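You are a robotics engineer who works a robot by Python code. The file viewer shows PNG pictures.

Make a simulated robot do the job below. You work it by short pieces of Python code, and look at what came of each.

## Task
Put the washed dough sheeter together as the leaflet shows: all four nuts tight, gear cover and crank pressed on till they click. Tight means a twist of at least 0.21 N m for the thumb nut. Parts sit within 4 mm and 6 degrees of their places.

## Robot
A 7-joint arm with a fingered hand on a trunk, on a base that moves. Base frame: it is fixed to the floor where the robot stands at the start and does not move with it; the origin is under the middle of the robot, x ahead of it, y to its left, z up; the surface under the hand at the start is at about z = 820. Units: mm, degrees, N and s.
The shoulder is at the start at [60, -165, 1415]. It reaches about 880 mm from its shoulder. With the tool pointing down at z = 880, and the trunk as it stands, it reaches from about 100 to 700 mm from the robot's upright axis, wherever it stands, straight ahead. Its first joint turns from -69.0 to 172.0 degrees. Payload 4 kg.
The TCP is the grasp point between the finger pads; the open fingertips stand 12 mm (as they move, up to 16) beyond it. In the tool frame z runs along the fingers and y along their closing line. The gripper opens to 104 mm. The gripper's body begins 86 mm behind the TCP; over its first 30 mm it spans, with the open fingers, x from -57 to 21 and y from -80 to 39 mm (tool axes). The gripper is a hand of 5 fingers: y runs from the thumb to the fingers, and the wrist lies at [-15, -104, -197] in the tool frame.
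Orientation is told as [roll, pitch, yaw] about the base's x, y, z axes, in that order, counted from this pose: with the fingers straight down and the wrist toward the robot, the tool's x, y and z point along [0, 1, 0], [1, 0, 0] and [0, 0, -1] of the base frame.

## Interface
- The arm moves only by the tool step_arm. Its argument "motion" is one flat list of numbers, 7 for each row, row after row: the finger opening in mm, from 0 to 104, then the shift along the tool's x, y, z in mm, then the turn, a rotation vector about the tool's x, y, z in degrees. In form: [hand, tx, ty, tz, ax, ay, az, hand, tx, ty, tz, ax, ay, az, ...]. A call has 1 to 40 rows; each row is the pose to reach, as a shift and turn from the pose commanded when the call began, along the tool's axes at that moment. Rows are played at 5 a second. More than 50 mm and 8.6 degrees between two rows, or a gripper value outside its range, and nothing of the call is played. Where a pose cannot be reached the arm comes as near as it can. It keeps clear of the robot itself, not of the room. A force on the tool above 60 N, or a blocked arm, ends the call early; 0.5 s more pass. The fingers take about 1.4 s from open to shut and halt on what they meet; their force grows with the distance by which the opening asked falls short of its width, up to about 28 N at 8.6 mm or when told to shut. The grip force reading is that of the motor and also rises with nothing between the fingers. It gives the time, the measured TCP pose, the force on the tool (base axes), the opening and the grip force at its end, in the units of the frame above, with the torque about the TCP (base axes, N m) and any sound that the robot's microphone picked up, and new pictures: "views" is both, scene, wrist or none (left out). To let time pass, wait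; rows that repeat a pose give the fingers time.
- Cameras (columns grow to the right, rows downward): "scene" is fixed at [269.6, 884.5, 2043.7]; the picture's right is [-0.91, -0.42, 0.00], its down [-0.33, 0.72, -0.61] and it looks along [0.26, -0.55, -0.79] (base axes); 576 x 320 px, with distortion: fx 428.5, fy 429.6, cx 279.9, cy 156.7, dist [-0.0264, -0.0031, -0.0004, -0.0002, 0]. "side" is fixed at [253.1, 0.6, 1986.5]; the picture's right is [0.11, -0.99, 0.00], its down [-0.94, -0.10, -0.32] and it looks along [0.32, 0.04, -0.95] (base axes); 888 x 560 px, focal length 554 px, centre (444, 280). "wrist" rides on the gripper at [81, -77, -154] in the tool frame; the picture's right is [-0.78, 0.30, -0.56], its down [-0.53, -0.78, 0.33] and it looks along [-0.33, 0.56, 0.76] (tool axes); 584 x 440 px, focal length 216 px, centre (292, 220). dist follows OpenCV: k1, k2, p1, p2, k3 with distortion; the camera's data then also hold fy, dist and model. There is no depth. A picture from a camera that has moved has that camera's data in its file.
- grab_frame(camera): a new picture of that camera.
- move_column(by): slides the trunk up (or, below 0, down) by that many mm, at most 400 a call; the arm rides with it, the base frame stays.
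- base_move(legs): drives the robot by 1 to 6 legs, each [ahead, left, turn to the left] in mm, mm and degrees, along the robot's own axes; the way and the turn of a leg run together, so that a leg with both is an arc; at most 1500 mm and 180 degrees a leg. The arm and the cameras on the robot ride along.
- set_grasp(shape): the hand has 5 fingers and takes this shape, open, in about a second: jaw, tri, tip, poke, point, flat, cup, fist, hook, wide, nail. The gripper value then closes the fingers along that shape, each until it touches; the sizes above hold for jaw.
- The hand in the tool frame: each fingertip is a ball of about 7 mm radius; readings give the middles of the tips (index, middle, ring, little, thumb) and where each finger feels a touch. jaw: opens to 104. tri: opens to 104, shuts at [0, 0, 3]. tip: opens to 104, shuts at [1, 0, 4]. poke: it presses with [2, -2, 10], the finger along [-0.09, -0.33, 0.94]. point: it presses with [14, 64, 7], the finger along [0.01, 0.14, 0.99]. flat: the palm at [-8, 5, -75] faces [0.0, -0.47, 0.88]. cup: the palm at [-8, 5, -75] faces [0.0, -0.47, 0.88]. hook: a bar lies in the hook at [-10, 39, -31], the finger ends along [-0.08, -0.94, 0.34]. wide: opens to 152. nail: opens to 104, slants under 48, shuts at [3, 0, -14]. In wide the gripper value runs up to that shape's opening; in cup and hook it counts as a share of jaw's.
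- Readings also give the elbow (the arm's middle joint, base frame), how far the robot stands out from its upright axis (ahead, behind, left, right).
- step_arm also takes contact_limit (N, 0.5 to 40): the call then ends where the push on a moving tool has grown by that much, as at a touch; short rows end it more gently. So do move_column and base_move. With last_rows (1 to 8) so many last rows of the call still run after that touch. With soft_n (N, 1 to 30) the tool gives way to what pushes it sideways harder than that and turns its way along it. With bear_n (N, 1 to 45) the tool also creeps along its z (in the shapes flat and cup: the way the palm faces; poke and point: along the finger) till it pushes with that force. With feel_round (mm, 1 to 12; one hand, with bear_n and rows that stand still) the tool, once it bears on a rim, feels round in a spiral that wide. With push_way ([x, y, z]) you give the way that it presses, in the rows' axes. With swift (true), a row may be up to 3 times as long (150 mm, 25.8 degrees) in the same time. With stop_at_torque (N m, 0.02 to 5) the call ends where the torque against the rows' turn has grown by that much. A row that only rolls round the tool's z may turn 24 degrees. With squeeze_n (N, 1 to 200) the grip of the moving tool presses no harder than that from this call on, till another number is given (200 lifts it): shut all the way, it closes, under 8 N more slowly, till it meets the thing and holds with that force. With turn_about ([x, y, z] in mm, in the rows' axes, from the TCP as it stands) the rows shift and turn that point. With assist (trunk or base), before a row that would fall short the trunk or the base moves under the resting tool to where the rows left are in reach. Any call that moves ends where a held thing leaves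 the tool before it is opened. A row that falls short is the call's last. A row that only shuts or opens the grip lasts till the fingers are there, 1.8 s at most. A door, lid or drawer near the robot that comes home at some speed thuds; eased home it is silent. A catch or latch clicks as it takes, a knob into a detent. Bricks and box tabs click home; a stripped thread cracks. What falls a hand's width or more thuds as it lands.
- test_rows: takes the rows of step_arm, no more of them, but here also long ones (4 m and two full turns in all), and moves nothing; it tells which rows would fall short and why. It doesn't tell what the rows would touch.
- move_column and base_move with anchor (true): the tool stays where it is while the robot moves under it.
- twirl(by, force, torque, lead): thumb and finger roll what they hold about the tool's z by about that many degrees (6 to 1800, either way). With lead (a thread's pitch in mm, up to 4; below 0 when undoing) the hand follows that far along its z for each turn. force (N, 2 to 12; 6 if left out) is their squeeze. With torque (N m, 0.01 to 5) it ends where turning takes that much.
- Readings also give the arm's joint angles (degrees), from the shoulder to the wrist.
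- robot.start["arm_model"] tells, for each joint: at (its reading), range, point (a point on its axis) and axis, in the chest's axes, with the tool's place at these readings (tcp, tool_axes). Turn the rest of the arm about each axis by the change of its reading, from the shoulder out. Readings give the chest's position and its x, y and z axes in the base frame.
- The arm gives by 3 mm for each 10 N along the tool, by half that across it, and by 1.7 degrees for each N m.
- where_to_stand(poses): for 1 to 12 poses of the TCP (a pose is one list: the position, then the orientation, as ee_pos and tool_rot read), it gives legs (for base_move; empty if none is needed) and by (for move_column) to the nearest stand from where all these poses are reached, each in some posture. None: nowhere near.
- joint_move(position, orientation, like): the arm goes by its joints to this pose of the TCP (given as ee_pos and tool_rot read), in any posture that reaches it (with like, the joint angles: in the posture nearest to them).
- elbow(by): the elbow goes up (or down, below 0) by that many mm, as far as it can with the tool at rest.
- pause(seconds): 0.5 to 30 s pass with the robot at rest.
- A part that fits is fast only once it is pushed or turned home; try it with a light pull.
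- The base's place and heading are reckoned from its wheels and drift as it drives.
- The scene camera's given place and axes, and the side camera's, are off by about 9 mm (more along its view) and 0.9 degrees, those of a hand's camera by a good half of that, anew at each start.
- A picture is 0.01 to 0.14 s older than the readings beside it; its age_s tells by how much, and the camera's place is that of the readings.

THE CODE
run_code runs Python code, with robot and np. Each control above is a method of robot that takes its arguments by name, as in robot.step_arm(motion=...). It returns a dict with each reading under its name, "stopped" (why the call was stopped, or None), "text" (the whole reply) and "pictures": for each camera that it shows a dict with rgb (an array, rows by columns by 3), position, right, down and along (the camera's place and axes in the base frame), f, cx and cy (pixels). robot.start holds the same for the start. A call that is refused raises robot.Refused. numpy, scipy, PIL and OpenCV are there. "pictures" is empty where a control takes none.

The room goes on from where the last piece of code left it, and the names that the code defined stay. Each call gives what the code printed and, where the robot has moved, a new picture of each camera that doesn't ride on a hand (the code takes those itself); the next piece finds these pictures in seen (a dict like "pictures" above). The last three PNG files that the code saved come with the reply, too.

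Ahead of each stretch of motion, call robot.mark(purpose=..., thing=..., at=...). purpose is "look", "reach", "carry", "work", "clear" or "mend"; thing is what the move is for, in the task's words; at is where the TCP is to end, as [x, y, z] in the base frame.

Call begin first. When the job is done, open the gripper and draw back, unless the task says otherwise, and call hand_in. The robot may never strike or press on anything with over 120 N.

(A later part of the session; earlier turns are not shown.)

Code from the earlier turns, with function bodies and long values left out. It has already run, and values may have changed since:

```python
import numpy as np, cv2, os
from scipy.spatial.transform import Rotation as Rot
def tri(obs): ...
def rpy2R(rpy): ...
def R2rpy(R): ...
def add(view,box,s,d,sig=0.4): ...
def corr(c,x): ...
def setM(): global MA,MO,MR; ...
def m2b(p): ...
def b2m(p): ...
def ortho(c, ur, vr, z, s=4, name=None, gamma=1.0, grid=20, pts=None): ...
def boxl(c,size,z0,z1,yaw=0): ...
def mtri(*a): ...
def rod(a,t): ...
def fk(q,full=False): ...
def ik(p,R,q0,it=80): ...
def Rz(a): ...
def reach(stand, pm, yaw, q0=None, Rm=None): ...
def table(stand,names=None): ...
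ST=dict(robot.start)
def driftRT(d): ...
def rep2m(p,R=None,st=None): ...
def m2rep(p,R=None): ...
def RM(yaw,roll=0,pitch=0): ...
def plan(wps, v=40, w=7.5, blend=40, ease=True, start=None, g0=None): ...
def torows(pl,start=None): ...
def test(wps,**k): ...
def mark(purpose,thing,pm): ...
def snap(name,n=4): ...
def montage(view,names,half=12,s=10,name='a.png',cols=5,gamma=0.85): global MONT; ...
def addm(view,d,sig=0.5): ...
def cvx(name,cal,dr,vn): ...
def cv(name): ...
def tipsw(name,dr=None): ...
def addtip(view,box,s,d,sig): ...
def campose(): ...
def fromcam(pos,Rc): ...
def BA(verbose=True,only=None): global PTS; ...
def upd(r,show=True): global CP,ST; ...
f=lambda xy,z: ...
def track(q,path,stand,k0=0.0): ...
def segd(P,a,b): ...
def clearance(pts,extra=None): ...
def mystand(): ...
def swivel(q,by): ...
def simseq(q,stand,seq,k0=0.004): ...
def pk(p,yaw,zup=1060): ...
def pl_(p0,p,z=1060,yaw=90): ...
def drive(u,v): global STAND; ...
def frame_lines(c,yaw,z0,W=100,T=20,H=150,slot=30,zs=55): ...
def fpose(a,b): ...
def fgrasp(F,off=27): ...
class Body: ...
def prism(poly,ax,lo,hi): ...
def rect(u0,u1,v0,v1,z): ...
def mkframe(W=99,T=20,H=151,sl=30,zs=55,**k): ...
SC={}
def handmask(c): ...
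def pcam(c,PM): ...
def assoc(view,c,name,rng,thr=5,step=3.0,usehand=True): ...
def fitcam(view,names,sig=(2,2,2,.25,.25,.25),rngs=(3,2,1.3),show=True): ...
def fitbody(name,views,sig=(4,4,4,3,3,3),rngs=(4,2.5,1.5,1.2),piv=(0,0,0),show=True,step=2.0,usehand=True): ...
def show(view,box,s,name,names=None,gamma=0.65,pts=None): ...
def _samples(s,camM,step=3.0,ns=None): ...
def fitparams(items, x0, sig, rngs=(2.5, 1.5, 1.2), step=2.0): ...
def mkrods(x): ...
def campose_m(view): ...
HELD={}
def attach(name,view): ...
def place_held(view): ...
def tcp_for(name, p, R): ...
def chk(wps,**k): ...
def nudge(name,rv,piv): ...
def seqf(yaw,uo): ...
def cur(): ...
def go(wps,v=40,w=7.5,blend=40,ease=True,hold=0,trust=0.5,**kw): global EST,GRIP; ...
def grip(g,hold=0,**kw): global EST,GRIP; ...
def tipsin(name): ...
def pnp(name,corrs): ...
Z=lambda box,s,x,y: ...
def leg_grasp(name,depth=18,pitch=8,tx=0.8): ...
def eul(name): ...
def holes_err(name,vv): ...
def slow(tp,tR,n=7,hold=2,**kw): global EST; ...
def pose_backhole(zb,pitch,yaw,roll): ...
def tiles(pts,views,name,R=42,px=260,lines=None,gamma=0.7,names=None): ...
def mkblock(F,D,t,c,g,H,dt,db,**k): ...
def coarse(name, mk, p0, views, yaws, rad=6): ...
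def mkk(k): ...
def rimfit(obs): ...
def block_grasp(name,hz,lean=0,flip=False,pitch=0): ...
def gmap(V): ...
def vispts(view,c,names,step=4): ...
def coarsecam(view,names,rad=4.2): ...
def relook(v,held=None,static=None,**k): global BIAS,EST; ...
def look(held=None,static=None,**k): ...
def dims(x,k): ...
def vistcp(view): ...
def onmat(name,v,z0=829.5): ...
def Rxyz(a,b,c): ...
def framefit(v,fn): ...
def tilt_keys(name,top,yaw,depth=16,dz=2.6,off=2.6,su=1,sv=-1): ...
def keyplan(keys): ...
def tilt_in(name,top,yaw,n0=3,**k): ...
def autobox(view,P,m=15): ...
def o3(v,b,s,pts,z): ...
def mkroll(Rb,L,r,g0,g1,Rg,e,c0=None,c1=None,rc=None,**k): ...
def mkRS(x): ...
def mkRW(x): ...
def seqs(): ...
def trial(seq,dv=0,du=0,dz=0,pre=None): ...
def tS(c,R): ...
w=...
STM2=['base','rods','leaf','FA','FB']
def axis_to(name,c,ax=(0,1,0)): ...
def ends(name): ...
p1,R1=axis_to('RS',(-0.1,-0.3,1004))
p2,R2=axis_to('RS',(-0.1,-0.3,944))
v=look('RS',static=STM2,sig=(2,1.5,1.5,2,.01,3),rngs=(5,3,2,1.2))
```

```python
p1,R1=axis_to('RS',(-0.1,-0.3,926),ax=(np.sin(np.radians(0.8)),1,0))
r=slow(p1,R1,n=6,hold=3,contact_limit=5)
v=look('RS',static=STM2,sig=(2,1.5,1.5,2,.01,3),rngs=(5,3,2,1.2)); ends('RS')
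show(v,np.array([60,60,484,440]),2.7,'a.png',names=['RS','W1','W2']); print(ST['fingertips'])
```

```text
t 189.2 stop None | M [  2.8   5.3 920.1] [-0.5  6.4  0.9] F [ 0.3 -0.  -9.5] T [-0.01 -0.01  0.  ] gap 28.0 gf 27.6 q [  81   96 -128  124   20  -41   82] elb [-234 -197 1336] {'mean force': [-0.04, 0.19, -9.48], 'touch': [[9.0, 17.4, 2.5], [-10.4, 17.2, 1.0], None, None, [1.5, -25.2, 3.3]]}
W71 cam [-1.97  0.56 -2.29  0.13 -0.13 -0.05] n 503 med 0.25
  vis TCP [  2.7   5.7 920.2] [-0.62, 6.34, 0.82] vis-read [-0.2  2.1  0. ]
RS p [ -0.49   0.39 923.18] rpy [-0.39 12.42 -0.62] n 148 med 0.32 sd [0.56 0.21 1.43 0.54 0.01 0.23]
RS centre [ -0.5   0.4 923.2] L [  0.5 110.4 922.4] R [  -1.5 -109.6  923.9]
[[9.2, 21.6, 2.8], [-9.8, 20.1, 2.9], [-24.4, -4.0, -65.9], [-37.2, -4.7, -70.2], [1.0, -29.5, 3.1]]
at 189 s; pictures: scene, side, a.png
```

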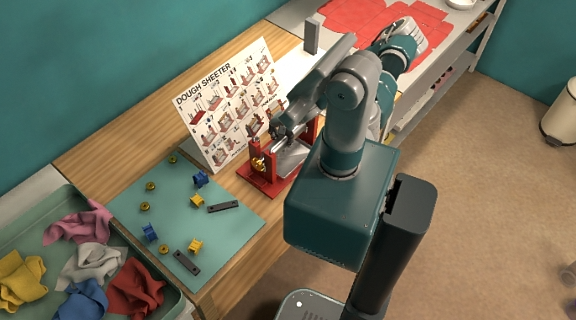

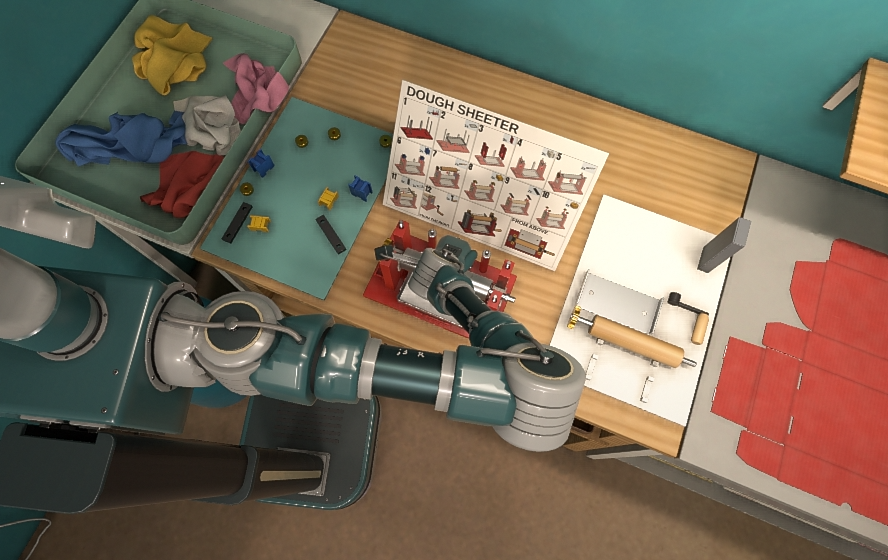

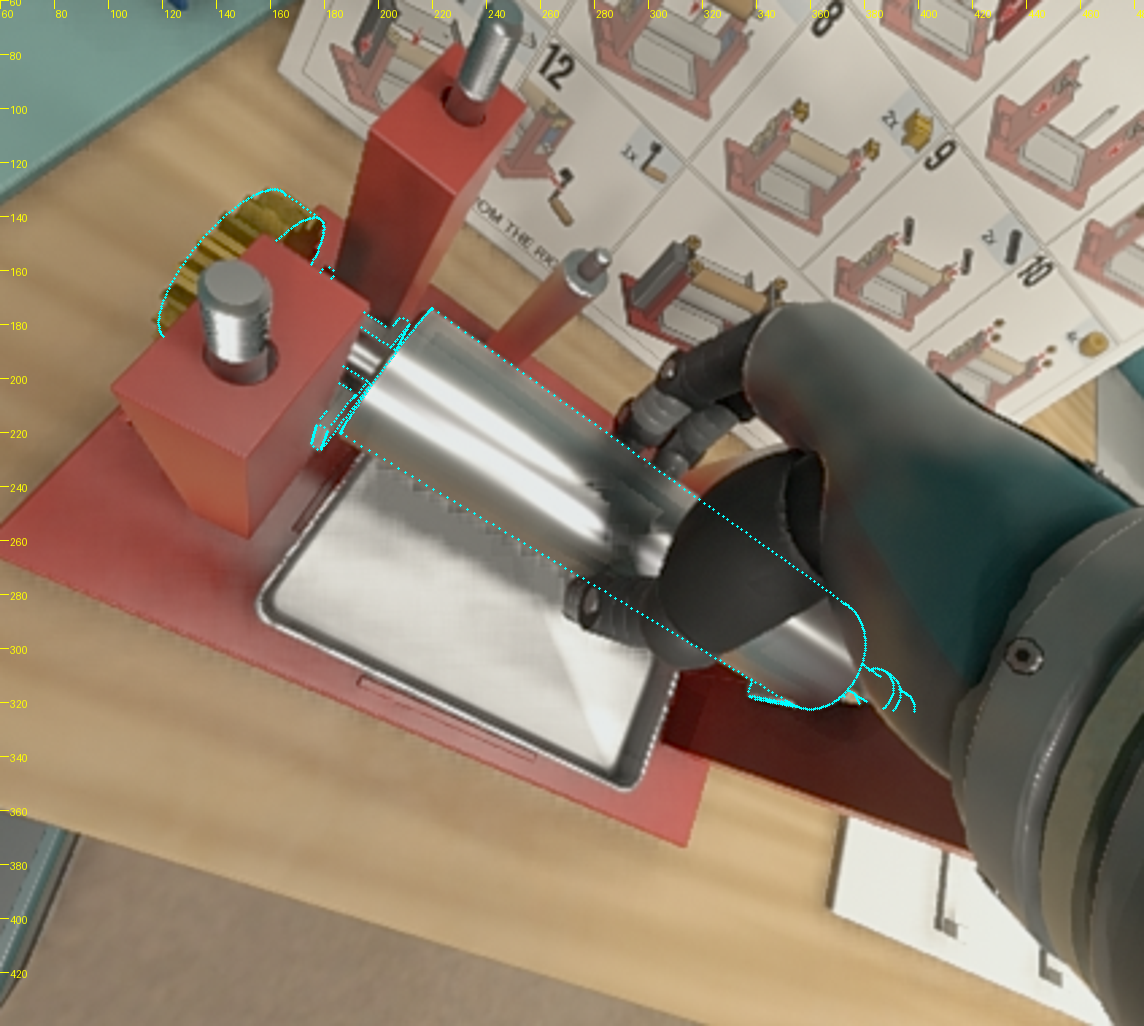

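```python
p1,R1=axis_to('RS',(-0.1,-0.2,912.5))
r=slow(p1,R1,n=6,hold=2,contact_limit=11)
v=look('RS',static=STM2,sig=(2,1.5,1.5,2,.01,3),rngs=(3,2,1.2)); ends('RS')
show(v,np.array([60,60,484,440]),2.7,'a.png',names=['RS','W1','W2']); print(ST['fingertips'])
```

```text
t 191.0 stop None | M [  3.1   3.9 911.6] [-0.1  6.   1.4] F [ 1.1  0.1 -9.1] T [ 0.02 -0.   -0.03] gap 27.7 gf 27.9 q [  80   95 -129  123   17  -39   84] elb [-234 -199 1333] {'mean force': [0.74, -0.54, -8.81], 'touch': [[8.9, 17.2, 3.6], [-9.7, 17.2, 3.3], None, None, [1.1, -24.4, 2.7]]}
W72 cam [-1.68  0.2  -1.82  0.08 -0.06 -0.1 ] n 518 med 0.27
  vis TCP [  2.8   4.4 912. ] [-0.23, 6.01, 1.23] vis-read [-0.5  2.4  0.4]
RS p [ -1.25  -1.71 916.95] rpy [ 0.09 12.11  0.12] n 120 med 0.27 sd [0.83 0.28 1.95 0.75 0.01 0.33]
RS centre [ -1.3  -1.7 917. ] L [ -1.5 108.3 917.1] R [  -1.1 -111.7  916.8]
[[9.2, 21.6, 2.8], [-9.8, 20.1, 2.9], [-24.4, -4.0, -65.9], [-37.2, -4.7, -70.2], [0.7, -28.7, 2.4]]
at 191 s; pictures: scene, side, a.png
```

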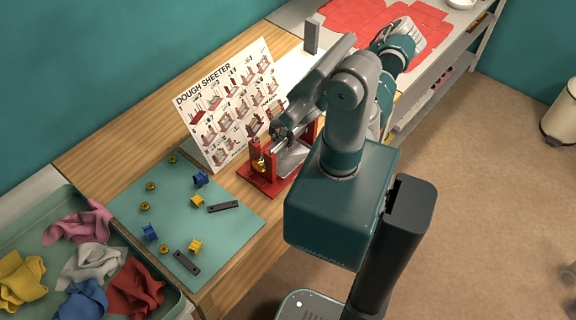

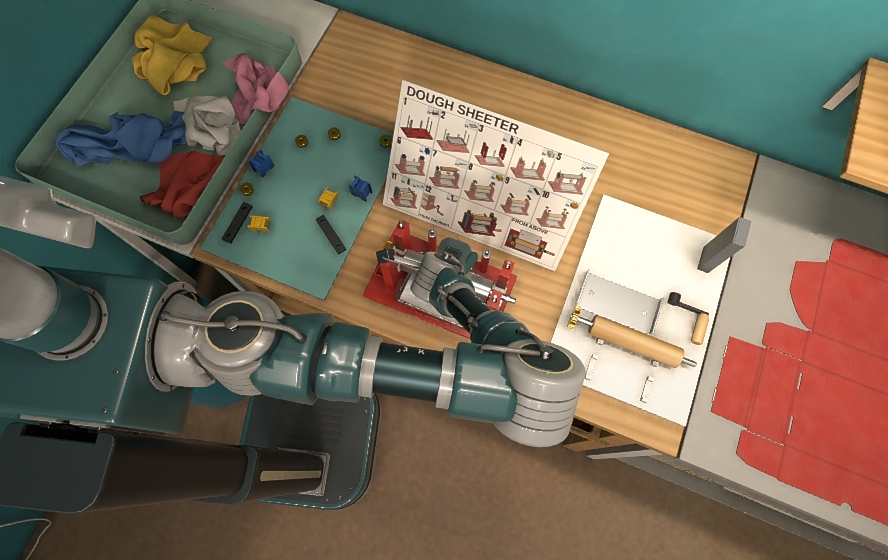

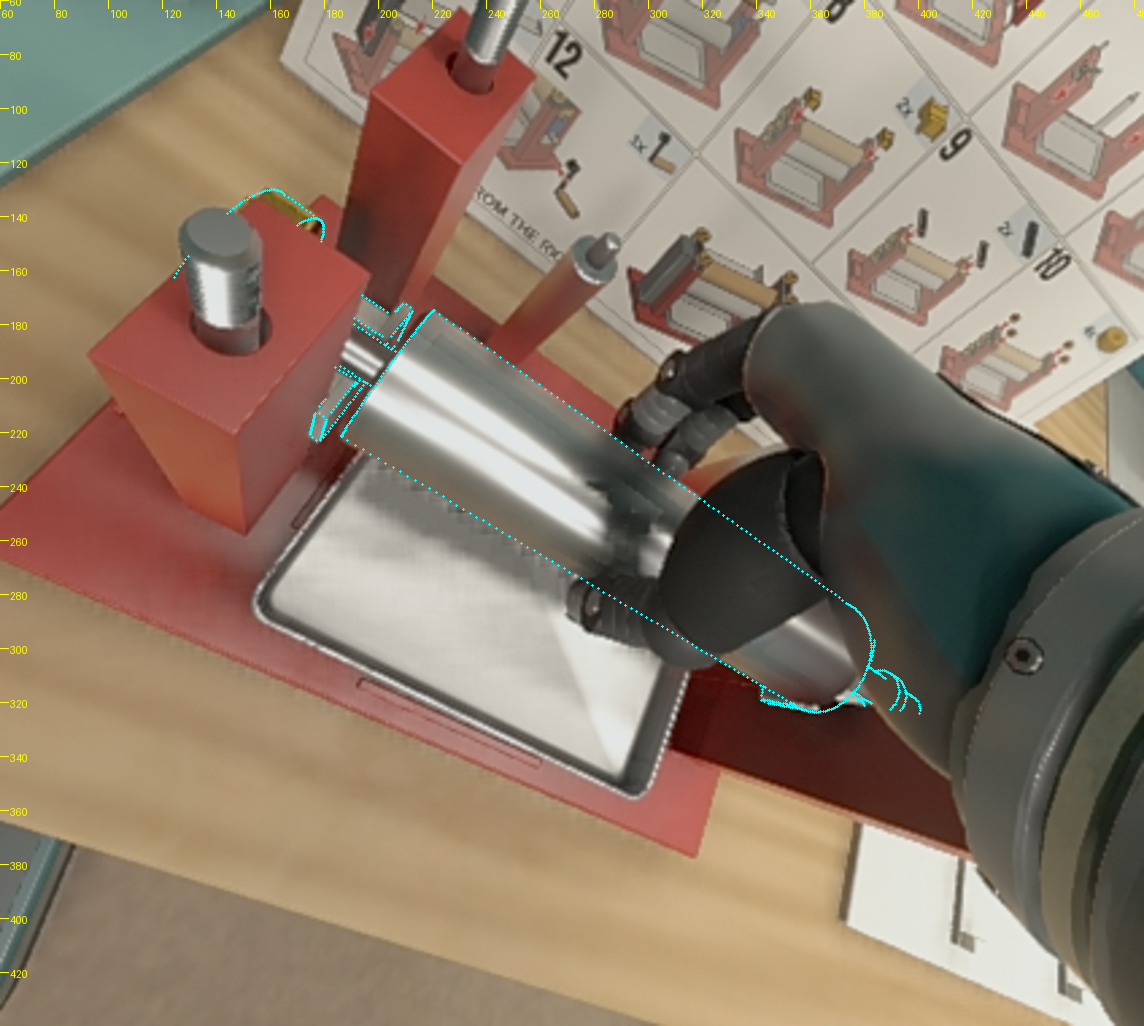

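```python
p,R=cur()
r=slow(p+[0,1.0,-4.5],R,n=4,hold=2,contact_limit=11)
v=look('RS',static=STM2,sig=(1,1.5,1.,1,.01,1),rngs=(3,2,1.2)); ends('RS')
show(v,np.array([60,60,484,440]),2.7,'a.png',names=['RS','W1','W2']); print(ST['fingertips'])
```

```text
t 192.5 stop stopped in row 5: the force on the tool changed by as much as was asked; the commanded pose now lies on the row's line, as far along as the tool got | M [  3.5   5.5 910.9] [-0.1  6.1  1.4] F [ 0.1 -0.5 -6.9] T [ 0.01  0.   -0.13] gap 27.7 gf 28.2 q [  80   95 -129  123   17  -39   85] elb [-233 -199 1334] {'touch': [[9.1, 18.2, 3.6], [-10.1, 16.8, 1.2], None, None, [-0.4, -25.1, 1.7]], 'stopped in row 5': "the force on the tool changed by as much as was asked; the commanded pose now lies on the row's line, as far along as the tool got"}
W73 cam [-1.46  0.59 -2.08  0.02 -0.22 -0.1 ] n 508 med 0.28
  vis TCP [  3.5   5.4 910.9] [-0.23, 6.04, 1.2] vis-read [-0.4  2.1  0.2]
RS p [ -0.45  -0.84 915.98] rpy [ 0.02 12.14  0.43] n 125 med 0.27 sd [0.43 0.15 0.81 0.39 0.01 0.22]
RS centre [ -0.4  -0.8 916. ] L [ -1.3 109.2 916. ] R [   0.4 -110.8  915.9]
[[9.2, 21.6, 2.8], [-9.8, 20.1, 2.9], [-24.4, -4.0, -65.9], [-37.2, -4.7, -70.2], [-1.3, -29.4, 2.9]]
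at 192 s; pictures: scene, side, a.png
```

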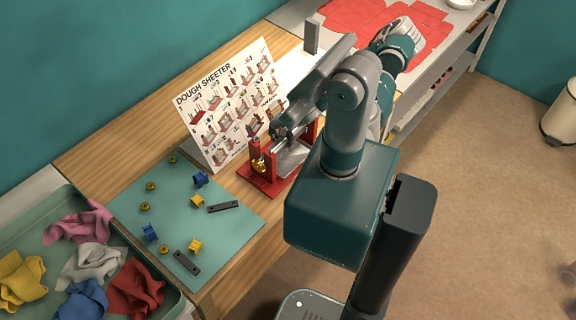

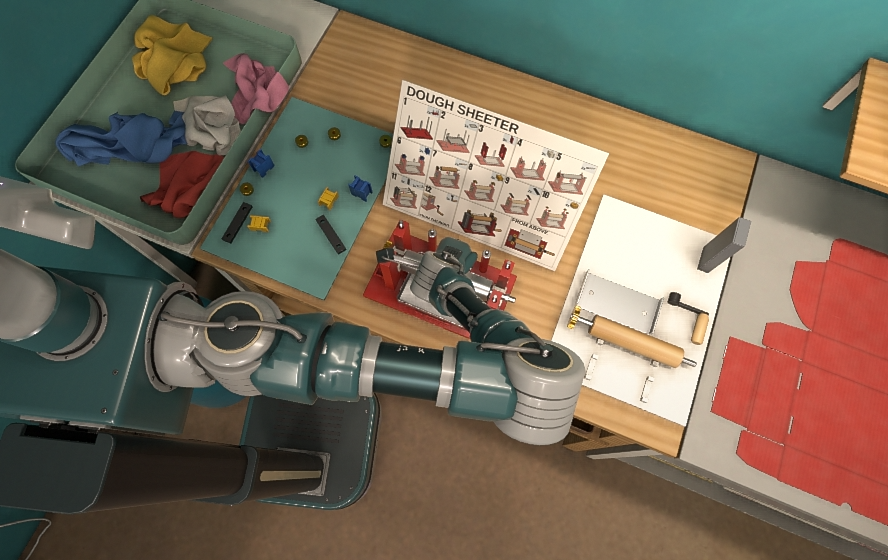

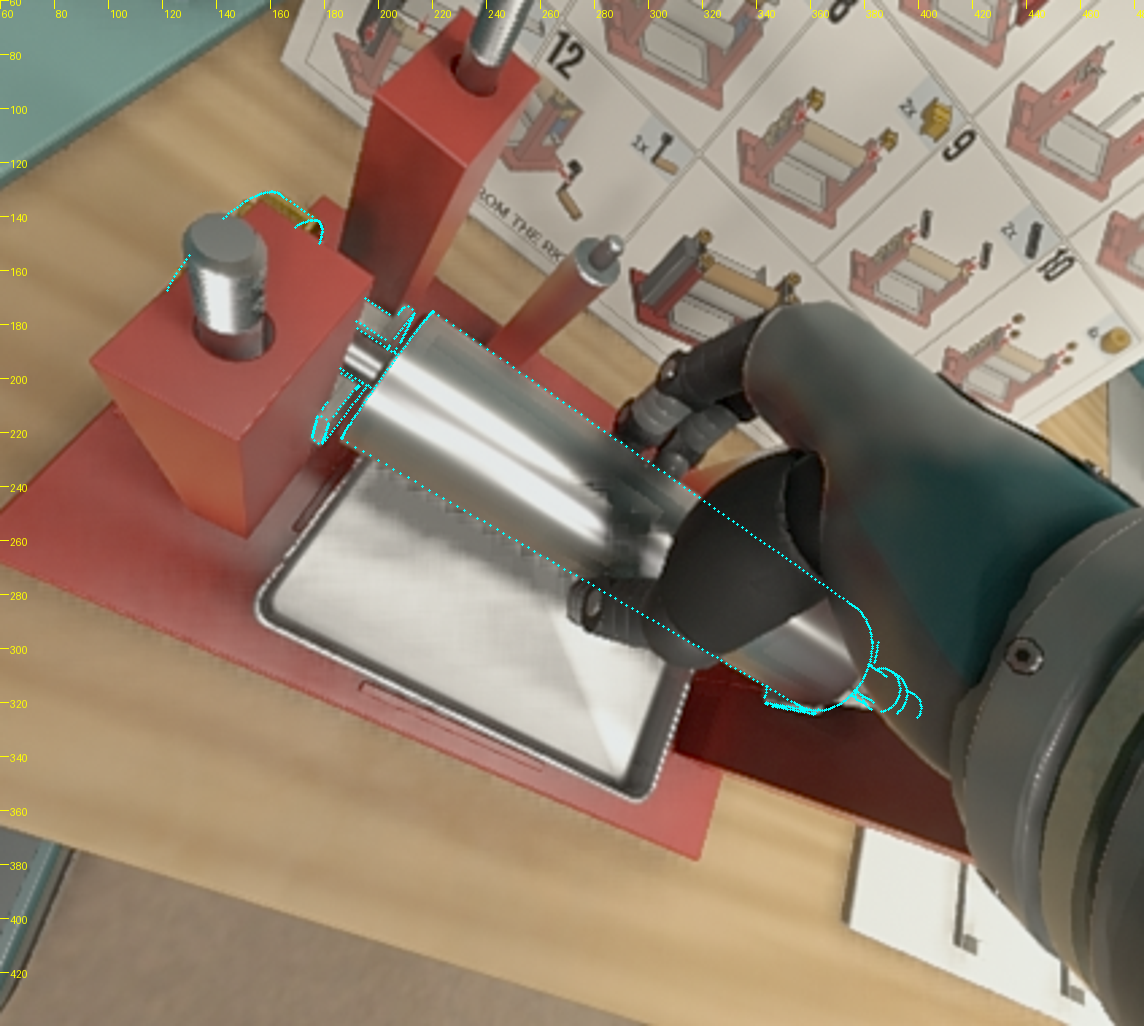

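```python
mark('clear','steel roller',[0,10,1040])
r=grip(60); HELD.clear()
p,R=cur()
g,Rg=block_grasp('U2',33,20,True); print(g,R2rpy(Rg))
w1=[([p[0]+3,p[1],985],None,None),([p[0]+10,p[1]+15,1045],None,None)]
w2=[([70,170,1050],RM(-4,-12,3),52),(g+[-5,8,130],Rg,46),(g+[0,0,48],Rg,46)]
chk(w1+w2,v=45); chk(w1+w2+[(g,None,None)],v=45)
```

```text
t 194.2 stop None | M [  2.8   6.3 910.3] [-0.1  6.   1.4] F [-0.6  0.1 -0.1] T [-0.02  0.02  0.01] gap 59.4 gf 0.0 q [  80   94 -129  123   17  -39   85] elb [-229 -198 1334] {'mean force': [-0.12, -0.36, -1.04]}
[140.46900853 266.87558339 865.71758178] [-20.           0.          -7.02584218]
rows 14 err 0 clear 64 lim 7 [  71   33 -107   96   34  -88   94] | every row is in reach
rows 15 err 0 clear 65 lim 7 [  66   31 -108   89   30  -83   96] | every row is in reach
at 194 s; pictures: scene, side
```

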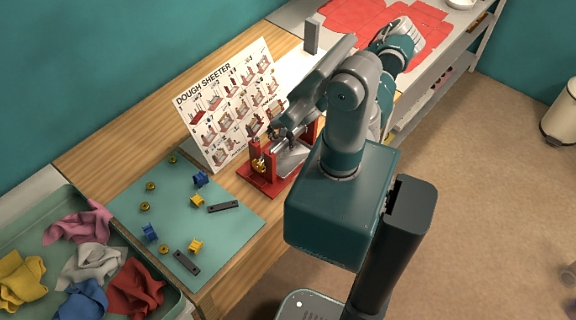

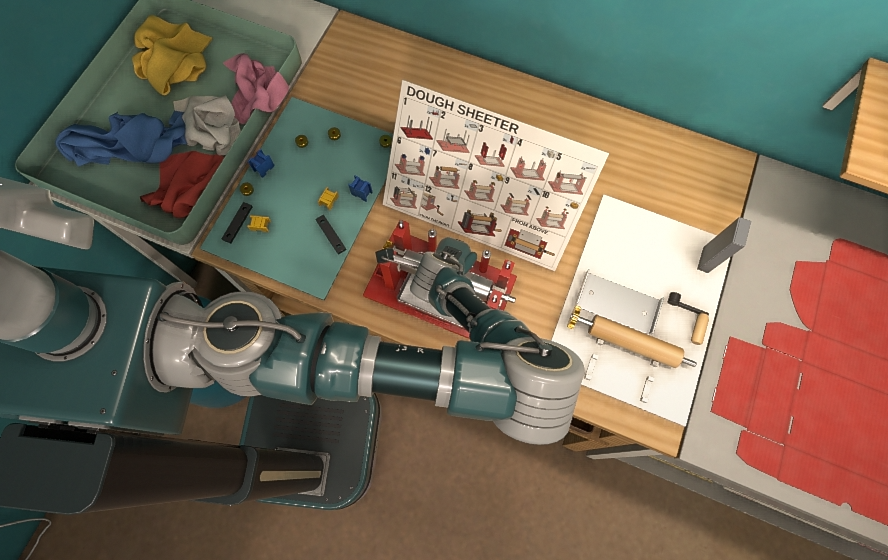

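```python
r=go([([p[0]+6,p[1]+3,1030],None,None)],v=45)
v=look(static=STM2); fitbody('RS',[v],sig=(1,1.5,1.,1,.01,1),rngs=(3,2,1.2)); ends('RS')
show(v,np.array([60,60,484,440]),2.7,'a.png',names=['RS','W1','W2'])
mark('reach','first blue block',g)
r=go([([25,60,1052],None,None)]+w2,v=45,hold=2)
STATIC=['base','rods','matL','leaf','U1','U2','Y1','Y2','FB']
v=look(); fitbody('U2',[v],sig=(2,2,.2,.2,.2,3),rngs=(2,1.5,1.2))
show(v,np.array([160,120,400,360]),4.5,'b.png',names=['U2','Y1','leaf'])
```

```text
t 196.1 stop None | M [   8.8    9.8 1030.5] [-0.1  6.   1.4] F [ 0.3 -0.4  0.2] T [ 0.   -0.01 -0.04] gap 59.4 gf 0.1 q [  81  107 -106  134   46  -51   58] elb [-298 -210 1350] {}
W74 cam [-3.45  0.95 -1.47  0.05 -0.18 -0.  ] n 682 med 0.26
  vis TCP [   8.2   10.7 1029.9] [-0.26, 5.96, 1.35] vis-read [-1.   3.  -0.4]
RS p [  0.42  -0.74 916.01] rpy [ 0.07 12.14  0.33] n 265 med 0.23 sd [0.37 0.12 0.81 0.42 0.01 0.19]
RS centre [  0.4  -0.7 916. ] L [ -0.2 109.3 916.1] R [   1.  -110.7  915.9]
t 199.9 stop None | M [141.1 262.7 914.6] [-19.8  -0.2  -6.9] F [ 0.1 -0.4  0. ] T [-0.05  0.02 -0.01] gap 46.7 gf 0.0 q [  72   34 -108   97   34  -88   95] elb [   1   43 1245] {'mean force': [0.04, 0.15, -0.08]}
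W75 cam [ 0.02 -0.62 -2.03  0.24 -0.16  0.01] n 625 med 0.27
  vis TCP [142.7 262.1 914.7] [-20.08, -0.13, -7.11] vis-read [ 0.8  2.2 -0. ]
U2 p [139.28 266.05 829.49] rpy [ 0.12  0.03 82.8 ] n 239 med 0.22 sd [0.22 0.29 0.21 0.2  0.32 0.38]
at 200 s; pictures: scene, side, a.png, b.png
```

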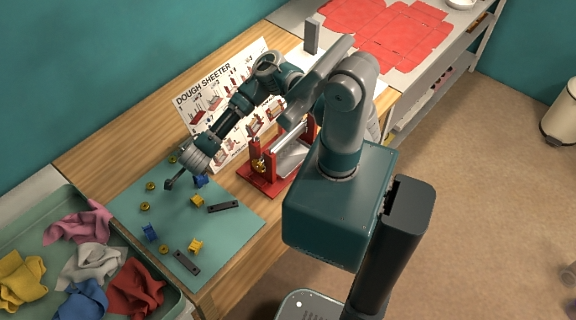

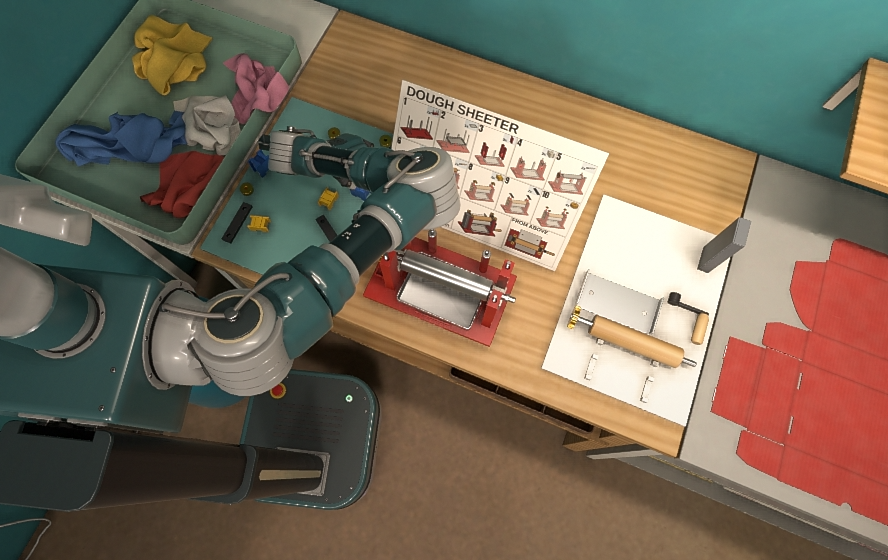

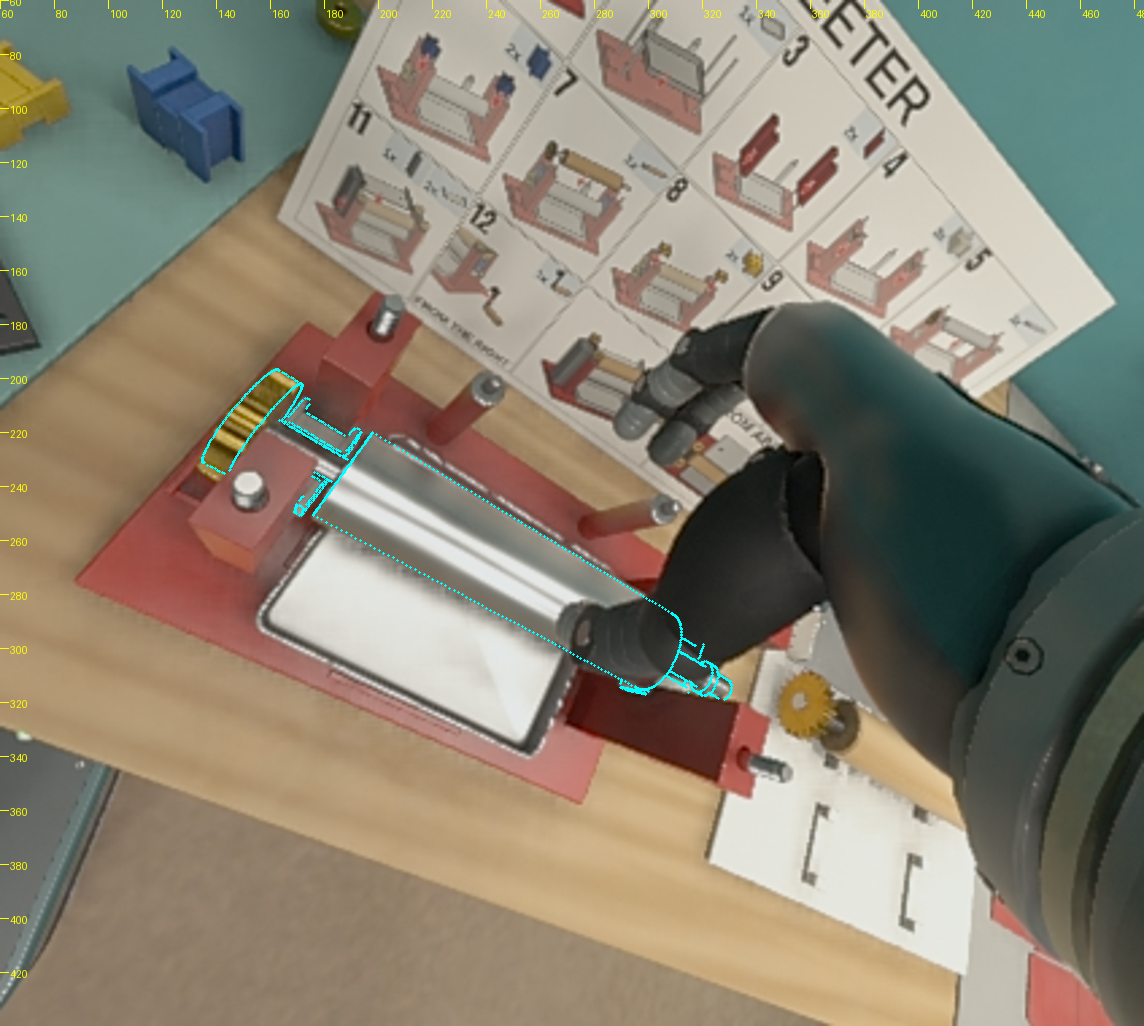

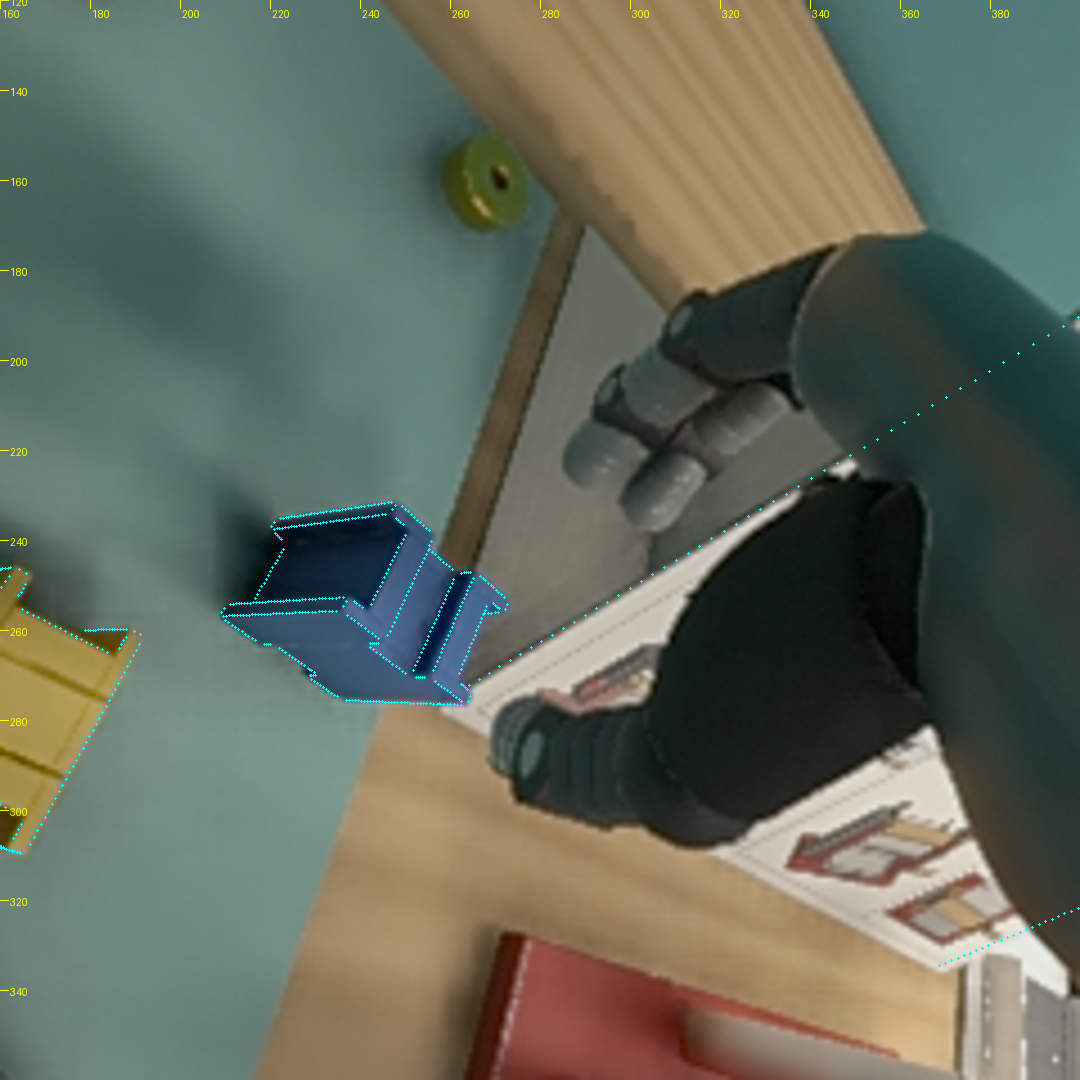

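```python
g,Rg=block_grasp('U2',33,20,True)
r=go([(g+[0,0,25],Rg,None),(g,Rg,None)],v=22,blend=10,hold=1)
v=look(); tipsin('U2')
```

```text
t 201.2 stop None | M [137.9 268.8 863.8] [-19.9  -0.2  -6.9] F [-0.9  0.3 -0.3] T [-0.03 -0.01  0.01] gap 46.7 gf 0.0 q [  67   30 -109   90   30  -84   97] elb [  -7   60 1219] {}
W76 cam [-0.12 -0.01 -1.52  0.19  0.03  0.03] n 485 med 0.27
  vis TCP [138.8 268.5 864. ] [-20.05, -0.08, -7.07] vis-read [1.2 2.1 0.1]
tips in U2 [[7.9, -30.2, 28.2], [-7.2, -30.1, 33.8], [-2.2, 8.0, 95.5], [-10.7, 9.5, 105.2], [1.1, 32.3, 31.5]] touch []
at 201 s; pictures: scene, side
```

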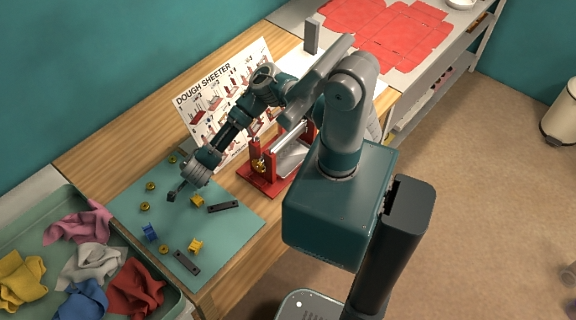

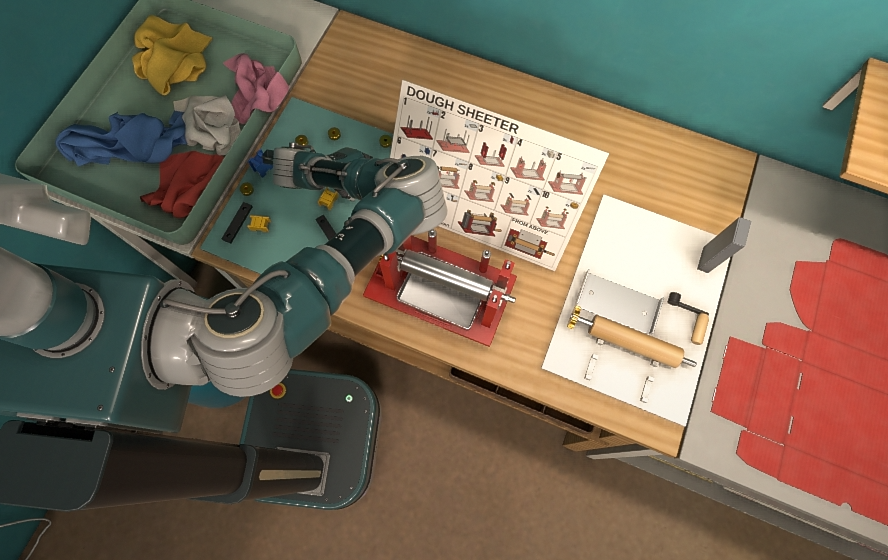

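```python
r=grip(0,squeeze_n=12)
STATIC=['base','rods','matL','leaf','U1','Y1','Y2','FB']
v=look(); fitbody('U2',[v],sig=(2,2,1,4,2,4),rngs=(3,2,1.2),piv=(0,0,30)); attach('U2',v); tipsin('U2')
show(v,np.array([200,160,360,320]),6,'a.png',names=['U2'])
```

```text
t 203.1 stop None | M [138.4 268.4 864.1] [-19.9  -0.2  -6.9] F [-0.3  0.3  0.2] T [-0.   -0.03  0.  ] gap 22.5 gf 11.8 q [  67   31 -109   90   30  -84   97] elb [  -8   60 1219] {'mean force': [0.15, 0.05, 0.14], 'touch': [[9.0, 12.3, 4.2], [-7.9, 11.5, 4.3], None, None, [0.5, -14.9, 3.1]]}
W77 cam [-0.22  0.04 -1.32  0.21  0.02  0.03] n 343 med 0.26
  vis TCP [138.7 268.1 864. ] [-20.04, -0.09, -7.09] vis-read [ 1.1  1.9 -0. ]
U2 p [137.16 266.15 828.83] rpy [ 0.98 -0.29 82.71] n 172 med 0.21 sd [0.46 0.82 0.83 0.82 0.47 0.58]
tips in U2 [[9.4, -17.0, 29.4], [-6.7, -17.8, 34.2], [0.5, 7.3, 102.0], [-8.3, 7.3, 110.2], [1.2, 19.1, 31.5]] touch [[9.3, -13.1, 28.4], [-6.6, -12.3, 34.1], None, None, [1.6, 14.1, 31.8]]
at 203 s; pictures: scene, side, a.png
```

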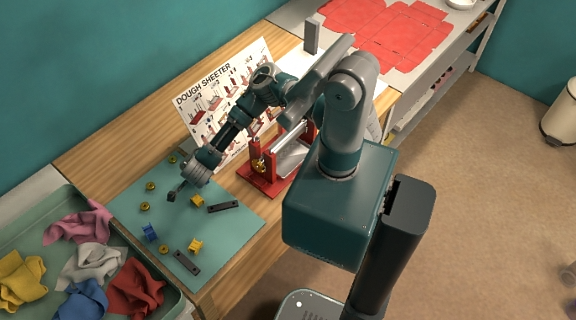

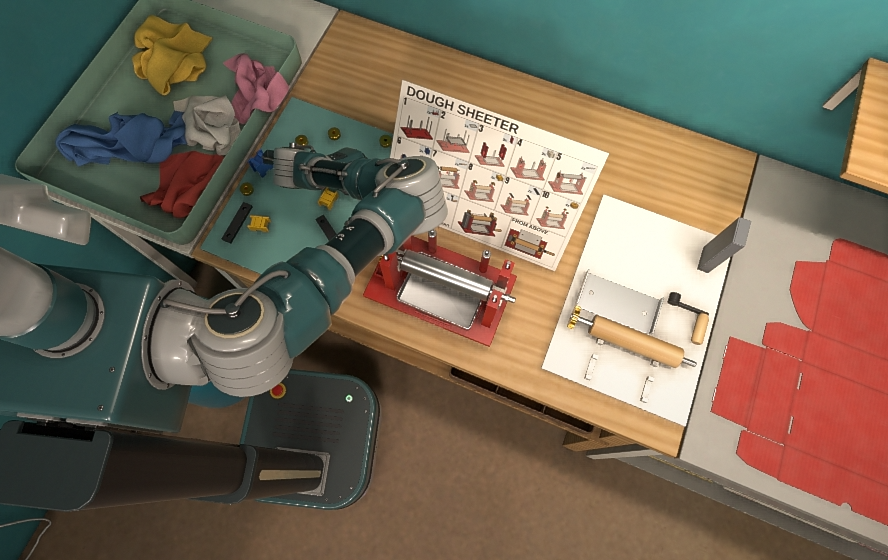

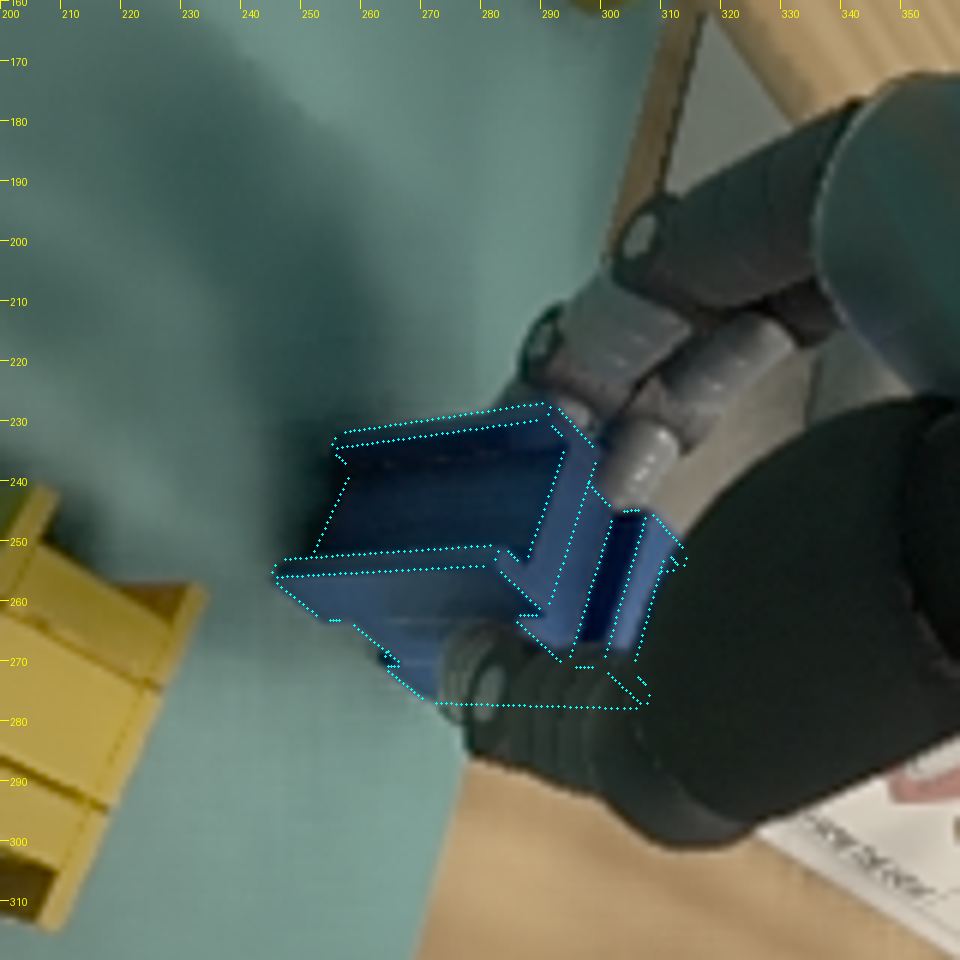

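```python
SC['U2'].R=SC['U2'].R@Rz(180); attach('U2',v)
def topof(fn): b=SC[fn]; return b.p+b.R@[0,0,149],np.degrees(np.arctan2(b.R[1,0],b.R[0,0]))
top,fy=topof('FB'); p,R=cur()
for sv in(1,-1):
    K=tilt_keys('U2',top,fy,sv=sv); (pk,Rk),_=K[0]
    w=[(p+[0,0,70],None,None),([70,215,1040],RM(45,-16,4*sv),None),(pk+[3,12,42],Rk,None),(pk+[0,0,6],Rk,None)]
    print(sv,np.round(pk,1),np.round(R2rpy(Rk),1)); chk(w,v=45,w=8); chk(w+[(k[0][0],k[0][1],None) for k in K]+[(K[-1][0][0]-[0,0,50],None,None)],v=45,w=8)
```

```text
1 [   1.   120.1 1027.5] [-12.1  10.8  92.5]
rows 17 err 0 clear 116 lim 11 [  87   92 -108  130   86  -47  -47] | every row is in reach
rows 21 err 0 clear 69 lim 11 [  76   94 -119  123   99  -15  -75] | every row is in reach
-1 [   1.3  101.2 1027.7] [-12.2 -13.   89.1]
rows 17 err 0 clear 116 lim 9 [  88  103 -116  120  133  -36  -94] | every row is in reach
rows 20 err 0 clear 69 lim 9 [  73   93 -116  123  100  -15  -75] | every row is in reach
at 203 s; pictures: scene, side
```

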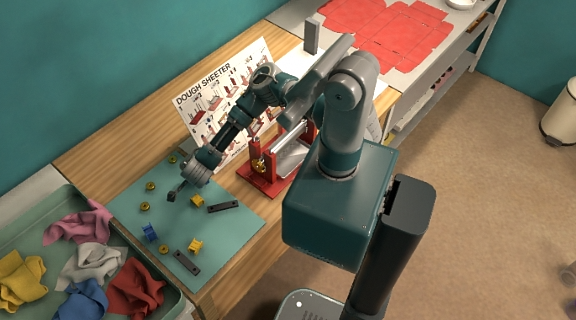

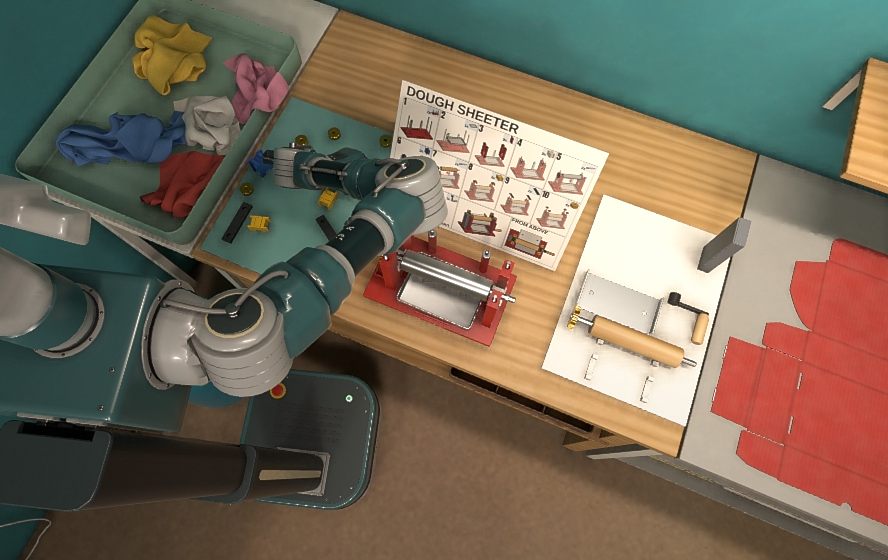

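```python
def over_slot(name,fn,sv,via):
    top,fy=topof(fn); (pk,Rk),_=tilt_keys(name,top,fy,sv=sv)[0]
    return via+[(pk+[2,10,42],Rk,None),(pk+[0,0,6],Rk,None)]
mark('carry','first blue block',[0,110,953])
w=over_slot('U2','FB',1,[(p+[0,0,70],None,None),([70,215,1040],RM(45,-16,4),None)])
r=go(w,v=45,w=8,hold=2)
STM=['base','rods','leaf','FA','FB','matL']
v=look('U2',static=STM,sig=(1,1,1,2,2,2),rngs=(2.5,1.5,1.2),piv=(0,0,30)); tipsin('U2')
top,fy=framefit(v,'FB')
show(v,np.array([180,140,400,360]),4.5,'a.png',names=['U2','FB','rods'])
```

```text
t 207.3 stop None | M [   2.5  121.6 1034.6] [-12.2  10.6  92.3] F [-0.3  0.2 -0.5] T [-0.03 -0.02 -0.02] gap 22.1 gf 11.7 q [  94   92 -114  131   86  -48  -45] elb [-210 -192 1334] {'mean force': [0.26, -0.08, -0.63], 'touch': [[9.0, 11.8, 3.7], [-8.2, 11.4, 4.2], None, None, [0.8, -14.3, 3.2]]}
W78 cam [ 2.43 -1.38 -0.68  0.14  0.07 -0.03] n 527 med 0.2
  vis TCP [   1.8  121.5 1034.8] [-12.15, 10.68, 92.21] vis-read [0.2 1.9 0.2]
U2 p [  -0.78  112.84 1000.1 ] rpy [-12.75   8.07   0.6 ] n 158 med 0.21 sd [0.59 0.42 1.   0.7  0.78 0.75]
tips in U2 [[-9.4, 17.2, 30.2], [6.8, 17.8, 35.0], [-1.1, -6.6, 104.9], [7.1, -8.2, 114.8], [-1.6, -20.4, 32.5]] touch [[-9.4, 12.8, 29.6], [6.9, 12.2, 35.1], None, None, [-1.9, -13.4, 32.0]]
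FB p [ -0.22 109.5  835.71] rpy [-0.14  0.03  0.56] n 236 med 0.11 sd [0.33 0.3  0.2  0.13 0.1  0.21]
at 207 s; pictures: scene, side, a.png
```

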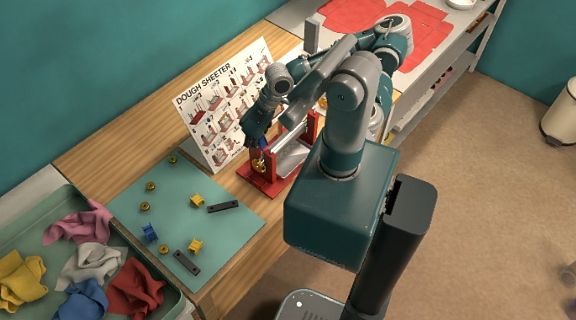

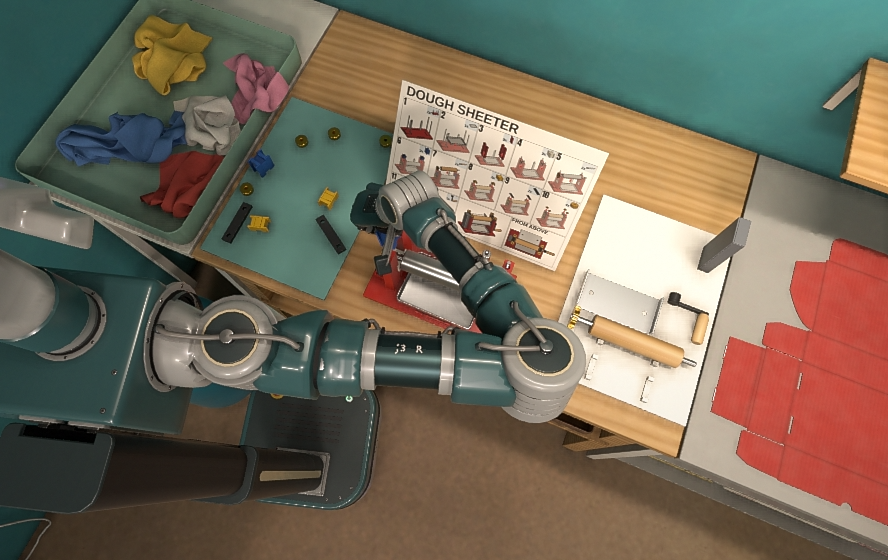

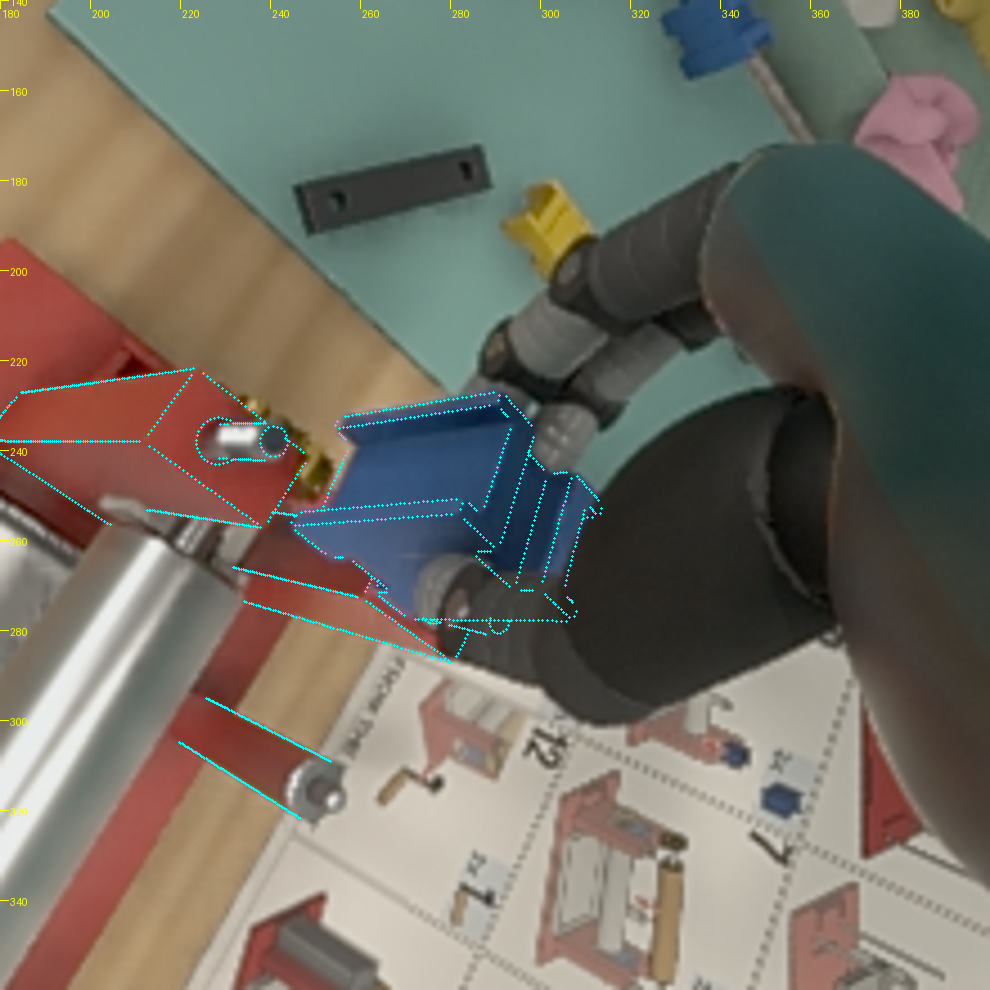

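```python
r=tilt_in('U2',top,fy,n0=1,sv=1)
v=look('U2',static=STM,sig=(1,1,1,2,2,2),rngs=(2.5,1.5,1.2),piv=(0,0,30))
show(v,np.array([180,140,400,360]),4.5,'a.png',names=['U2','FB','rods'])
```

```text
t 210.2 stop None | M [  -2.9  109.7 1004. ] [-20.3  -2.   91. ] F [0.7 0.4 0.2] T [ 0.05 -0.02  0.02] gap 22.1 gf 11.5 q [  91  101 -122  128   98  -27  -71] elb [-266 -204 1329] {'touch': [[7.7, 11.7, 4.7], [-7.7, 11.6, 3.3], None, None, [0.9, -15.5, 3.9]]}
W79 cam [ 1.41 -0.12  0.58  0.24 -0.01 -0.03] n 332 med 0.21
  vis TCP [  -2.9  109.5 1004.6] [-20.37, -1.93, 90.75] vis-read [0.6 1.7 0.6]
U2 p [ -1.08 109.59 968.61] rpy [1.46 0.69 1.27] n 134 med 0.2 sd [0.67 0.44 0.62 0.57 0.95 0.7 ]
at 210 s; pictures: scene, side, a.png
```

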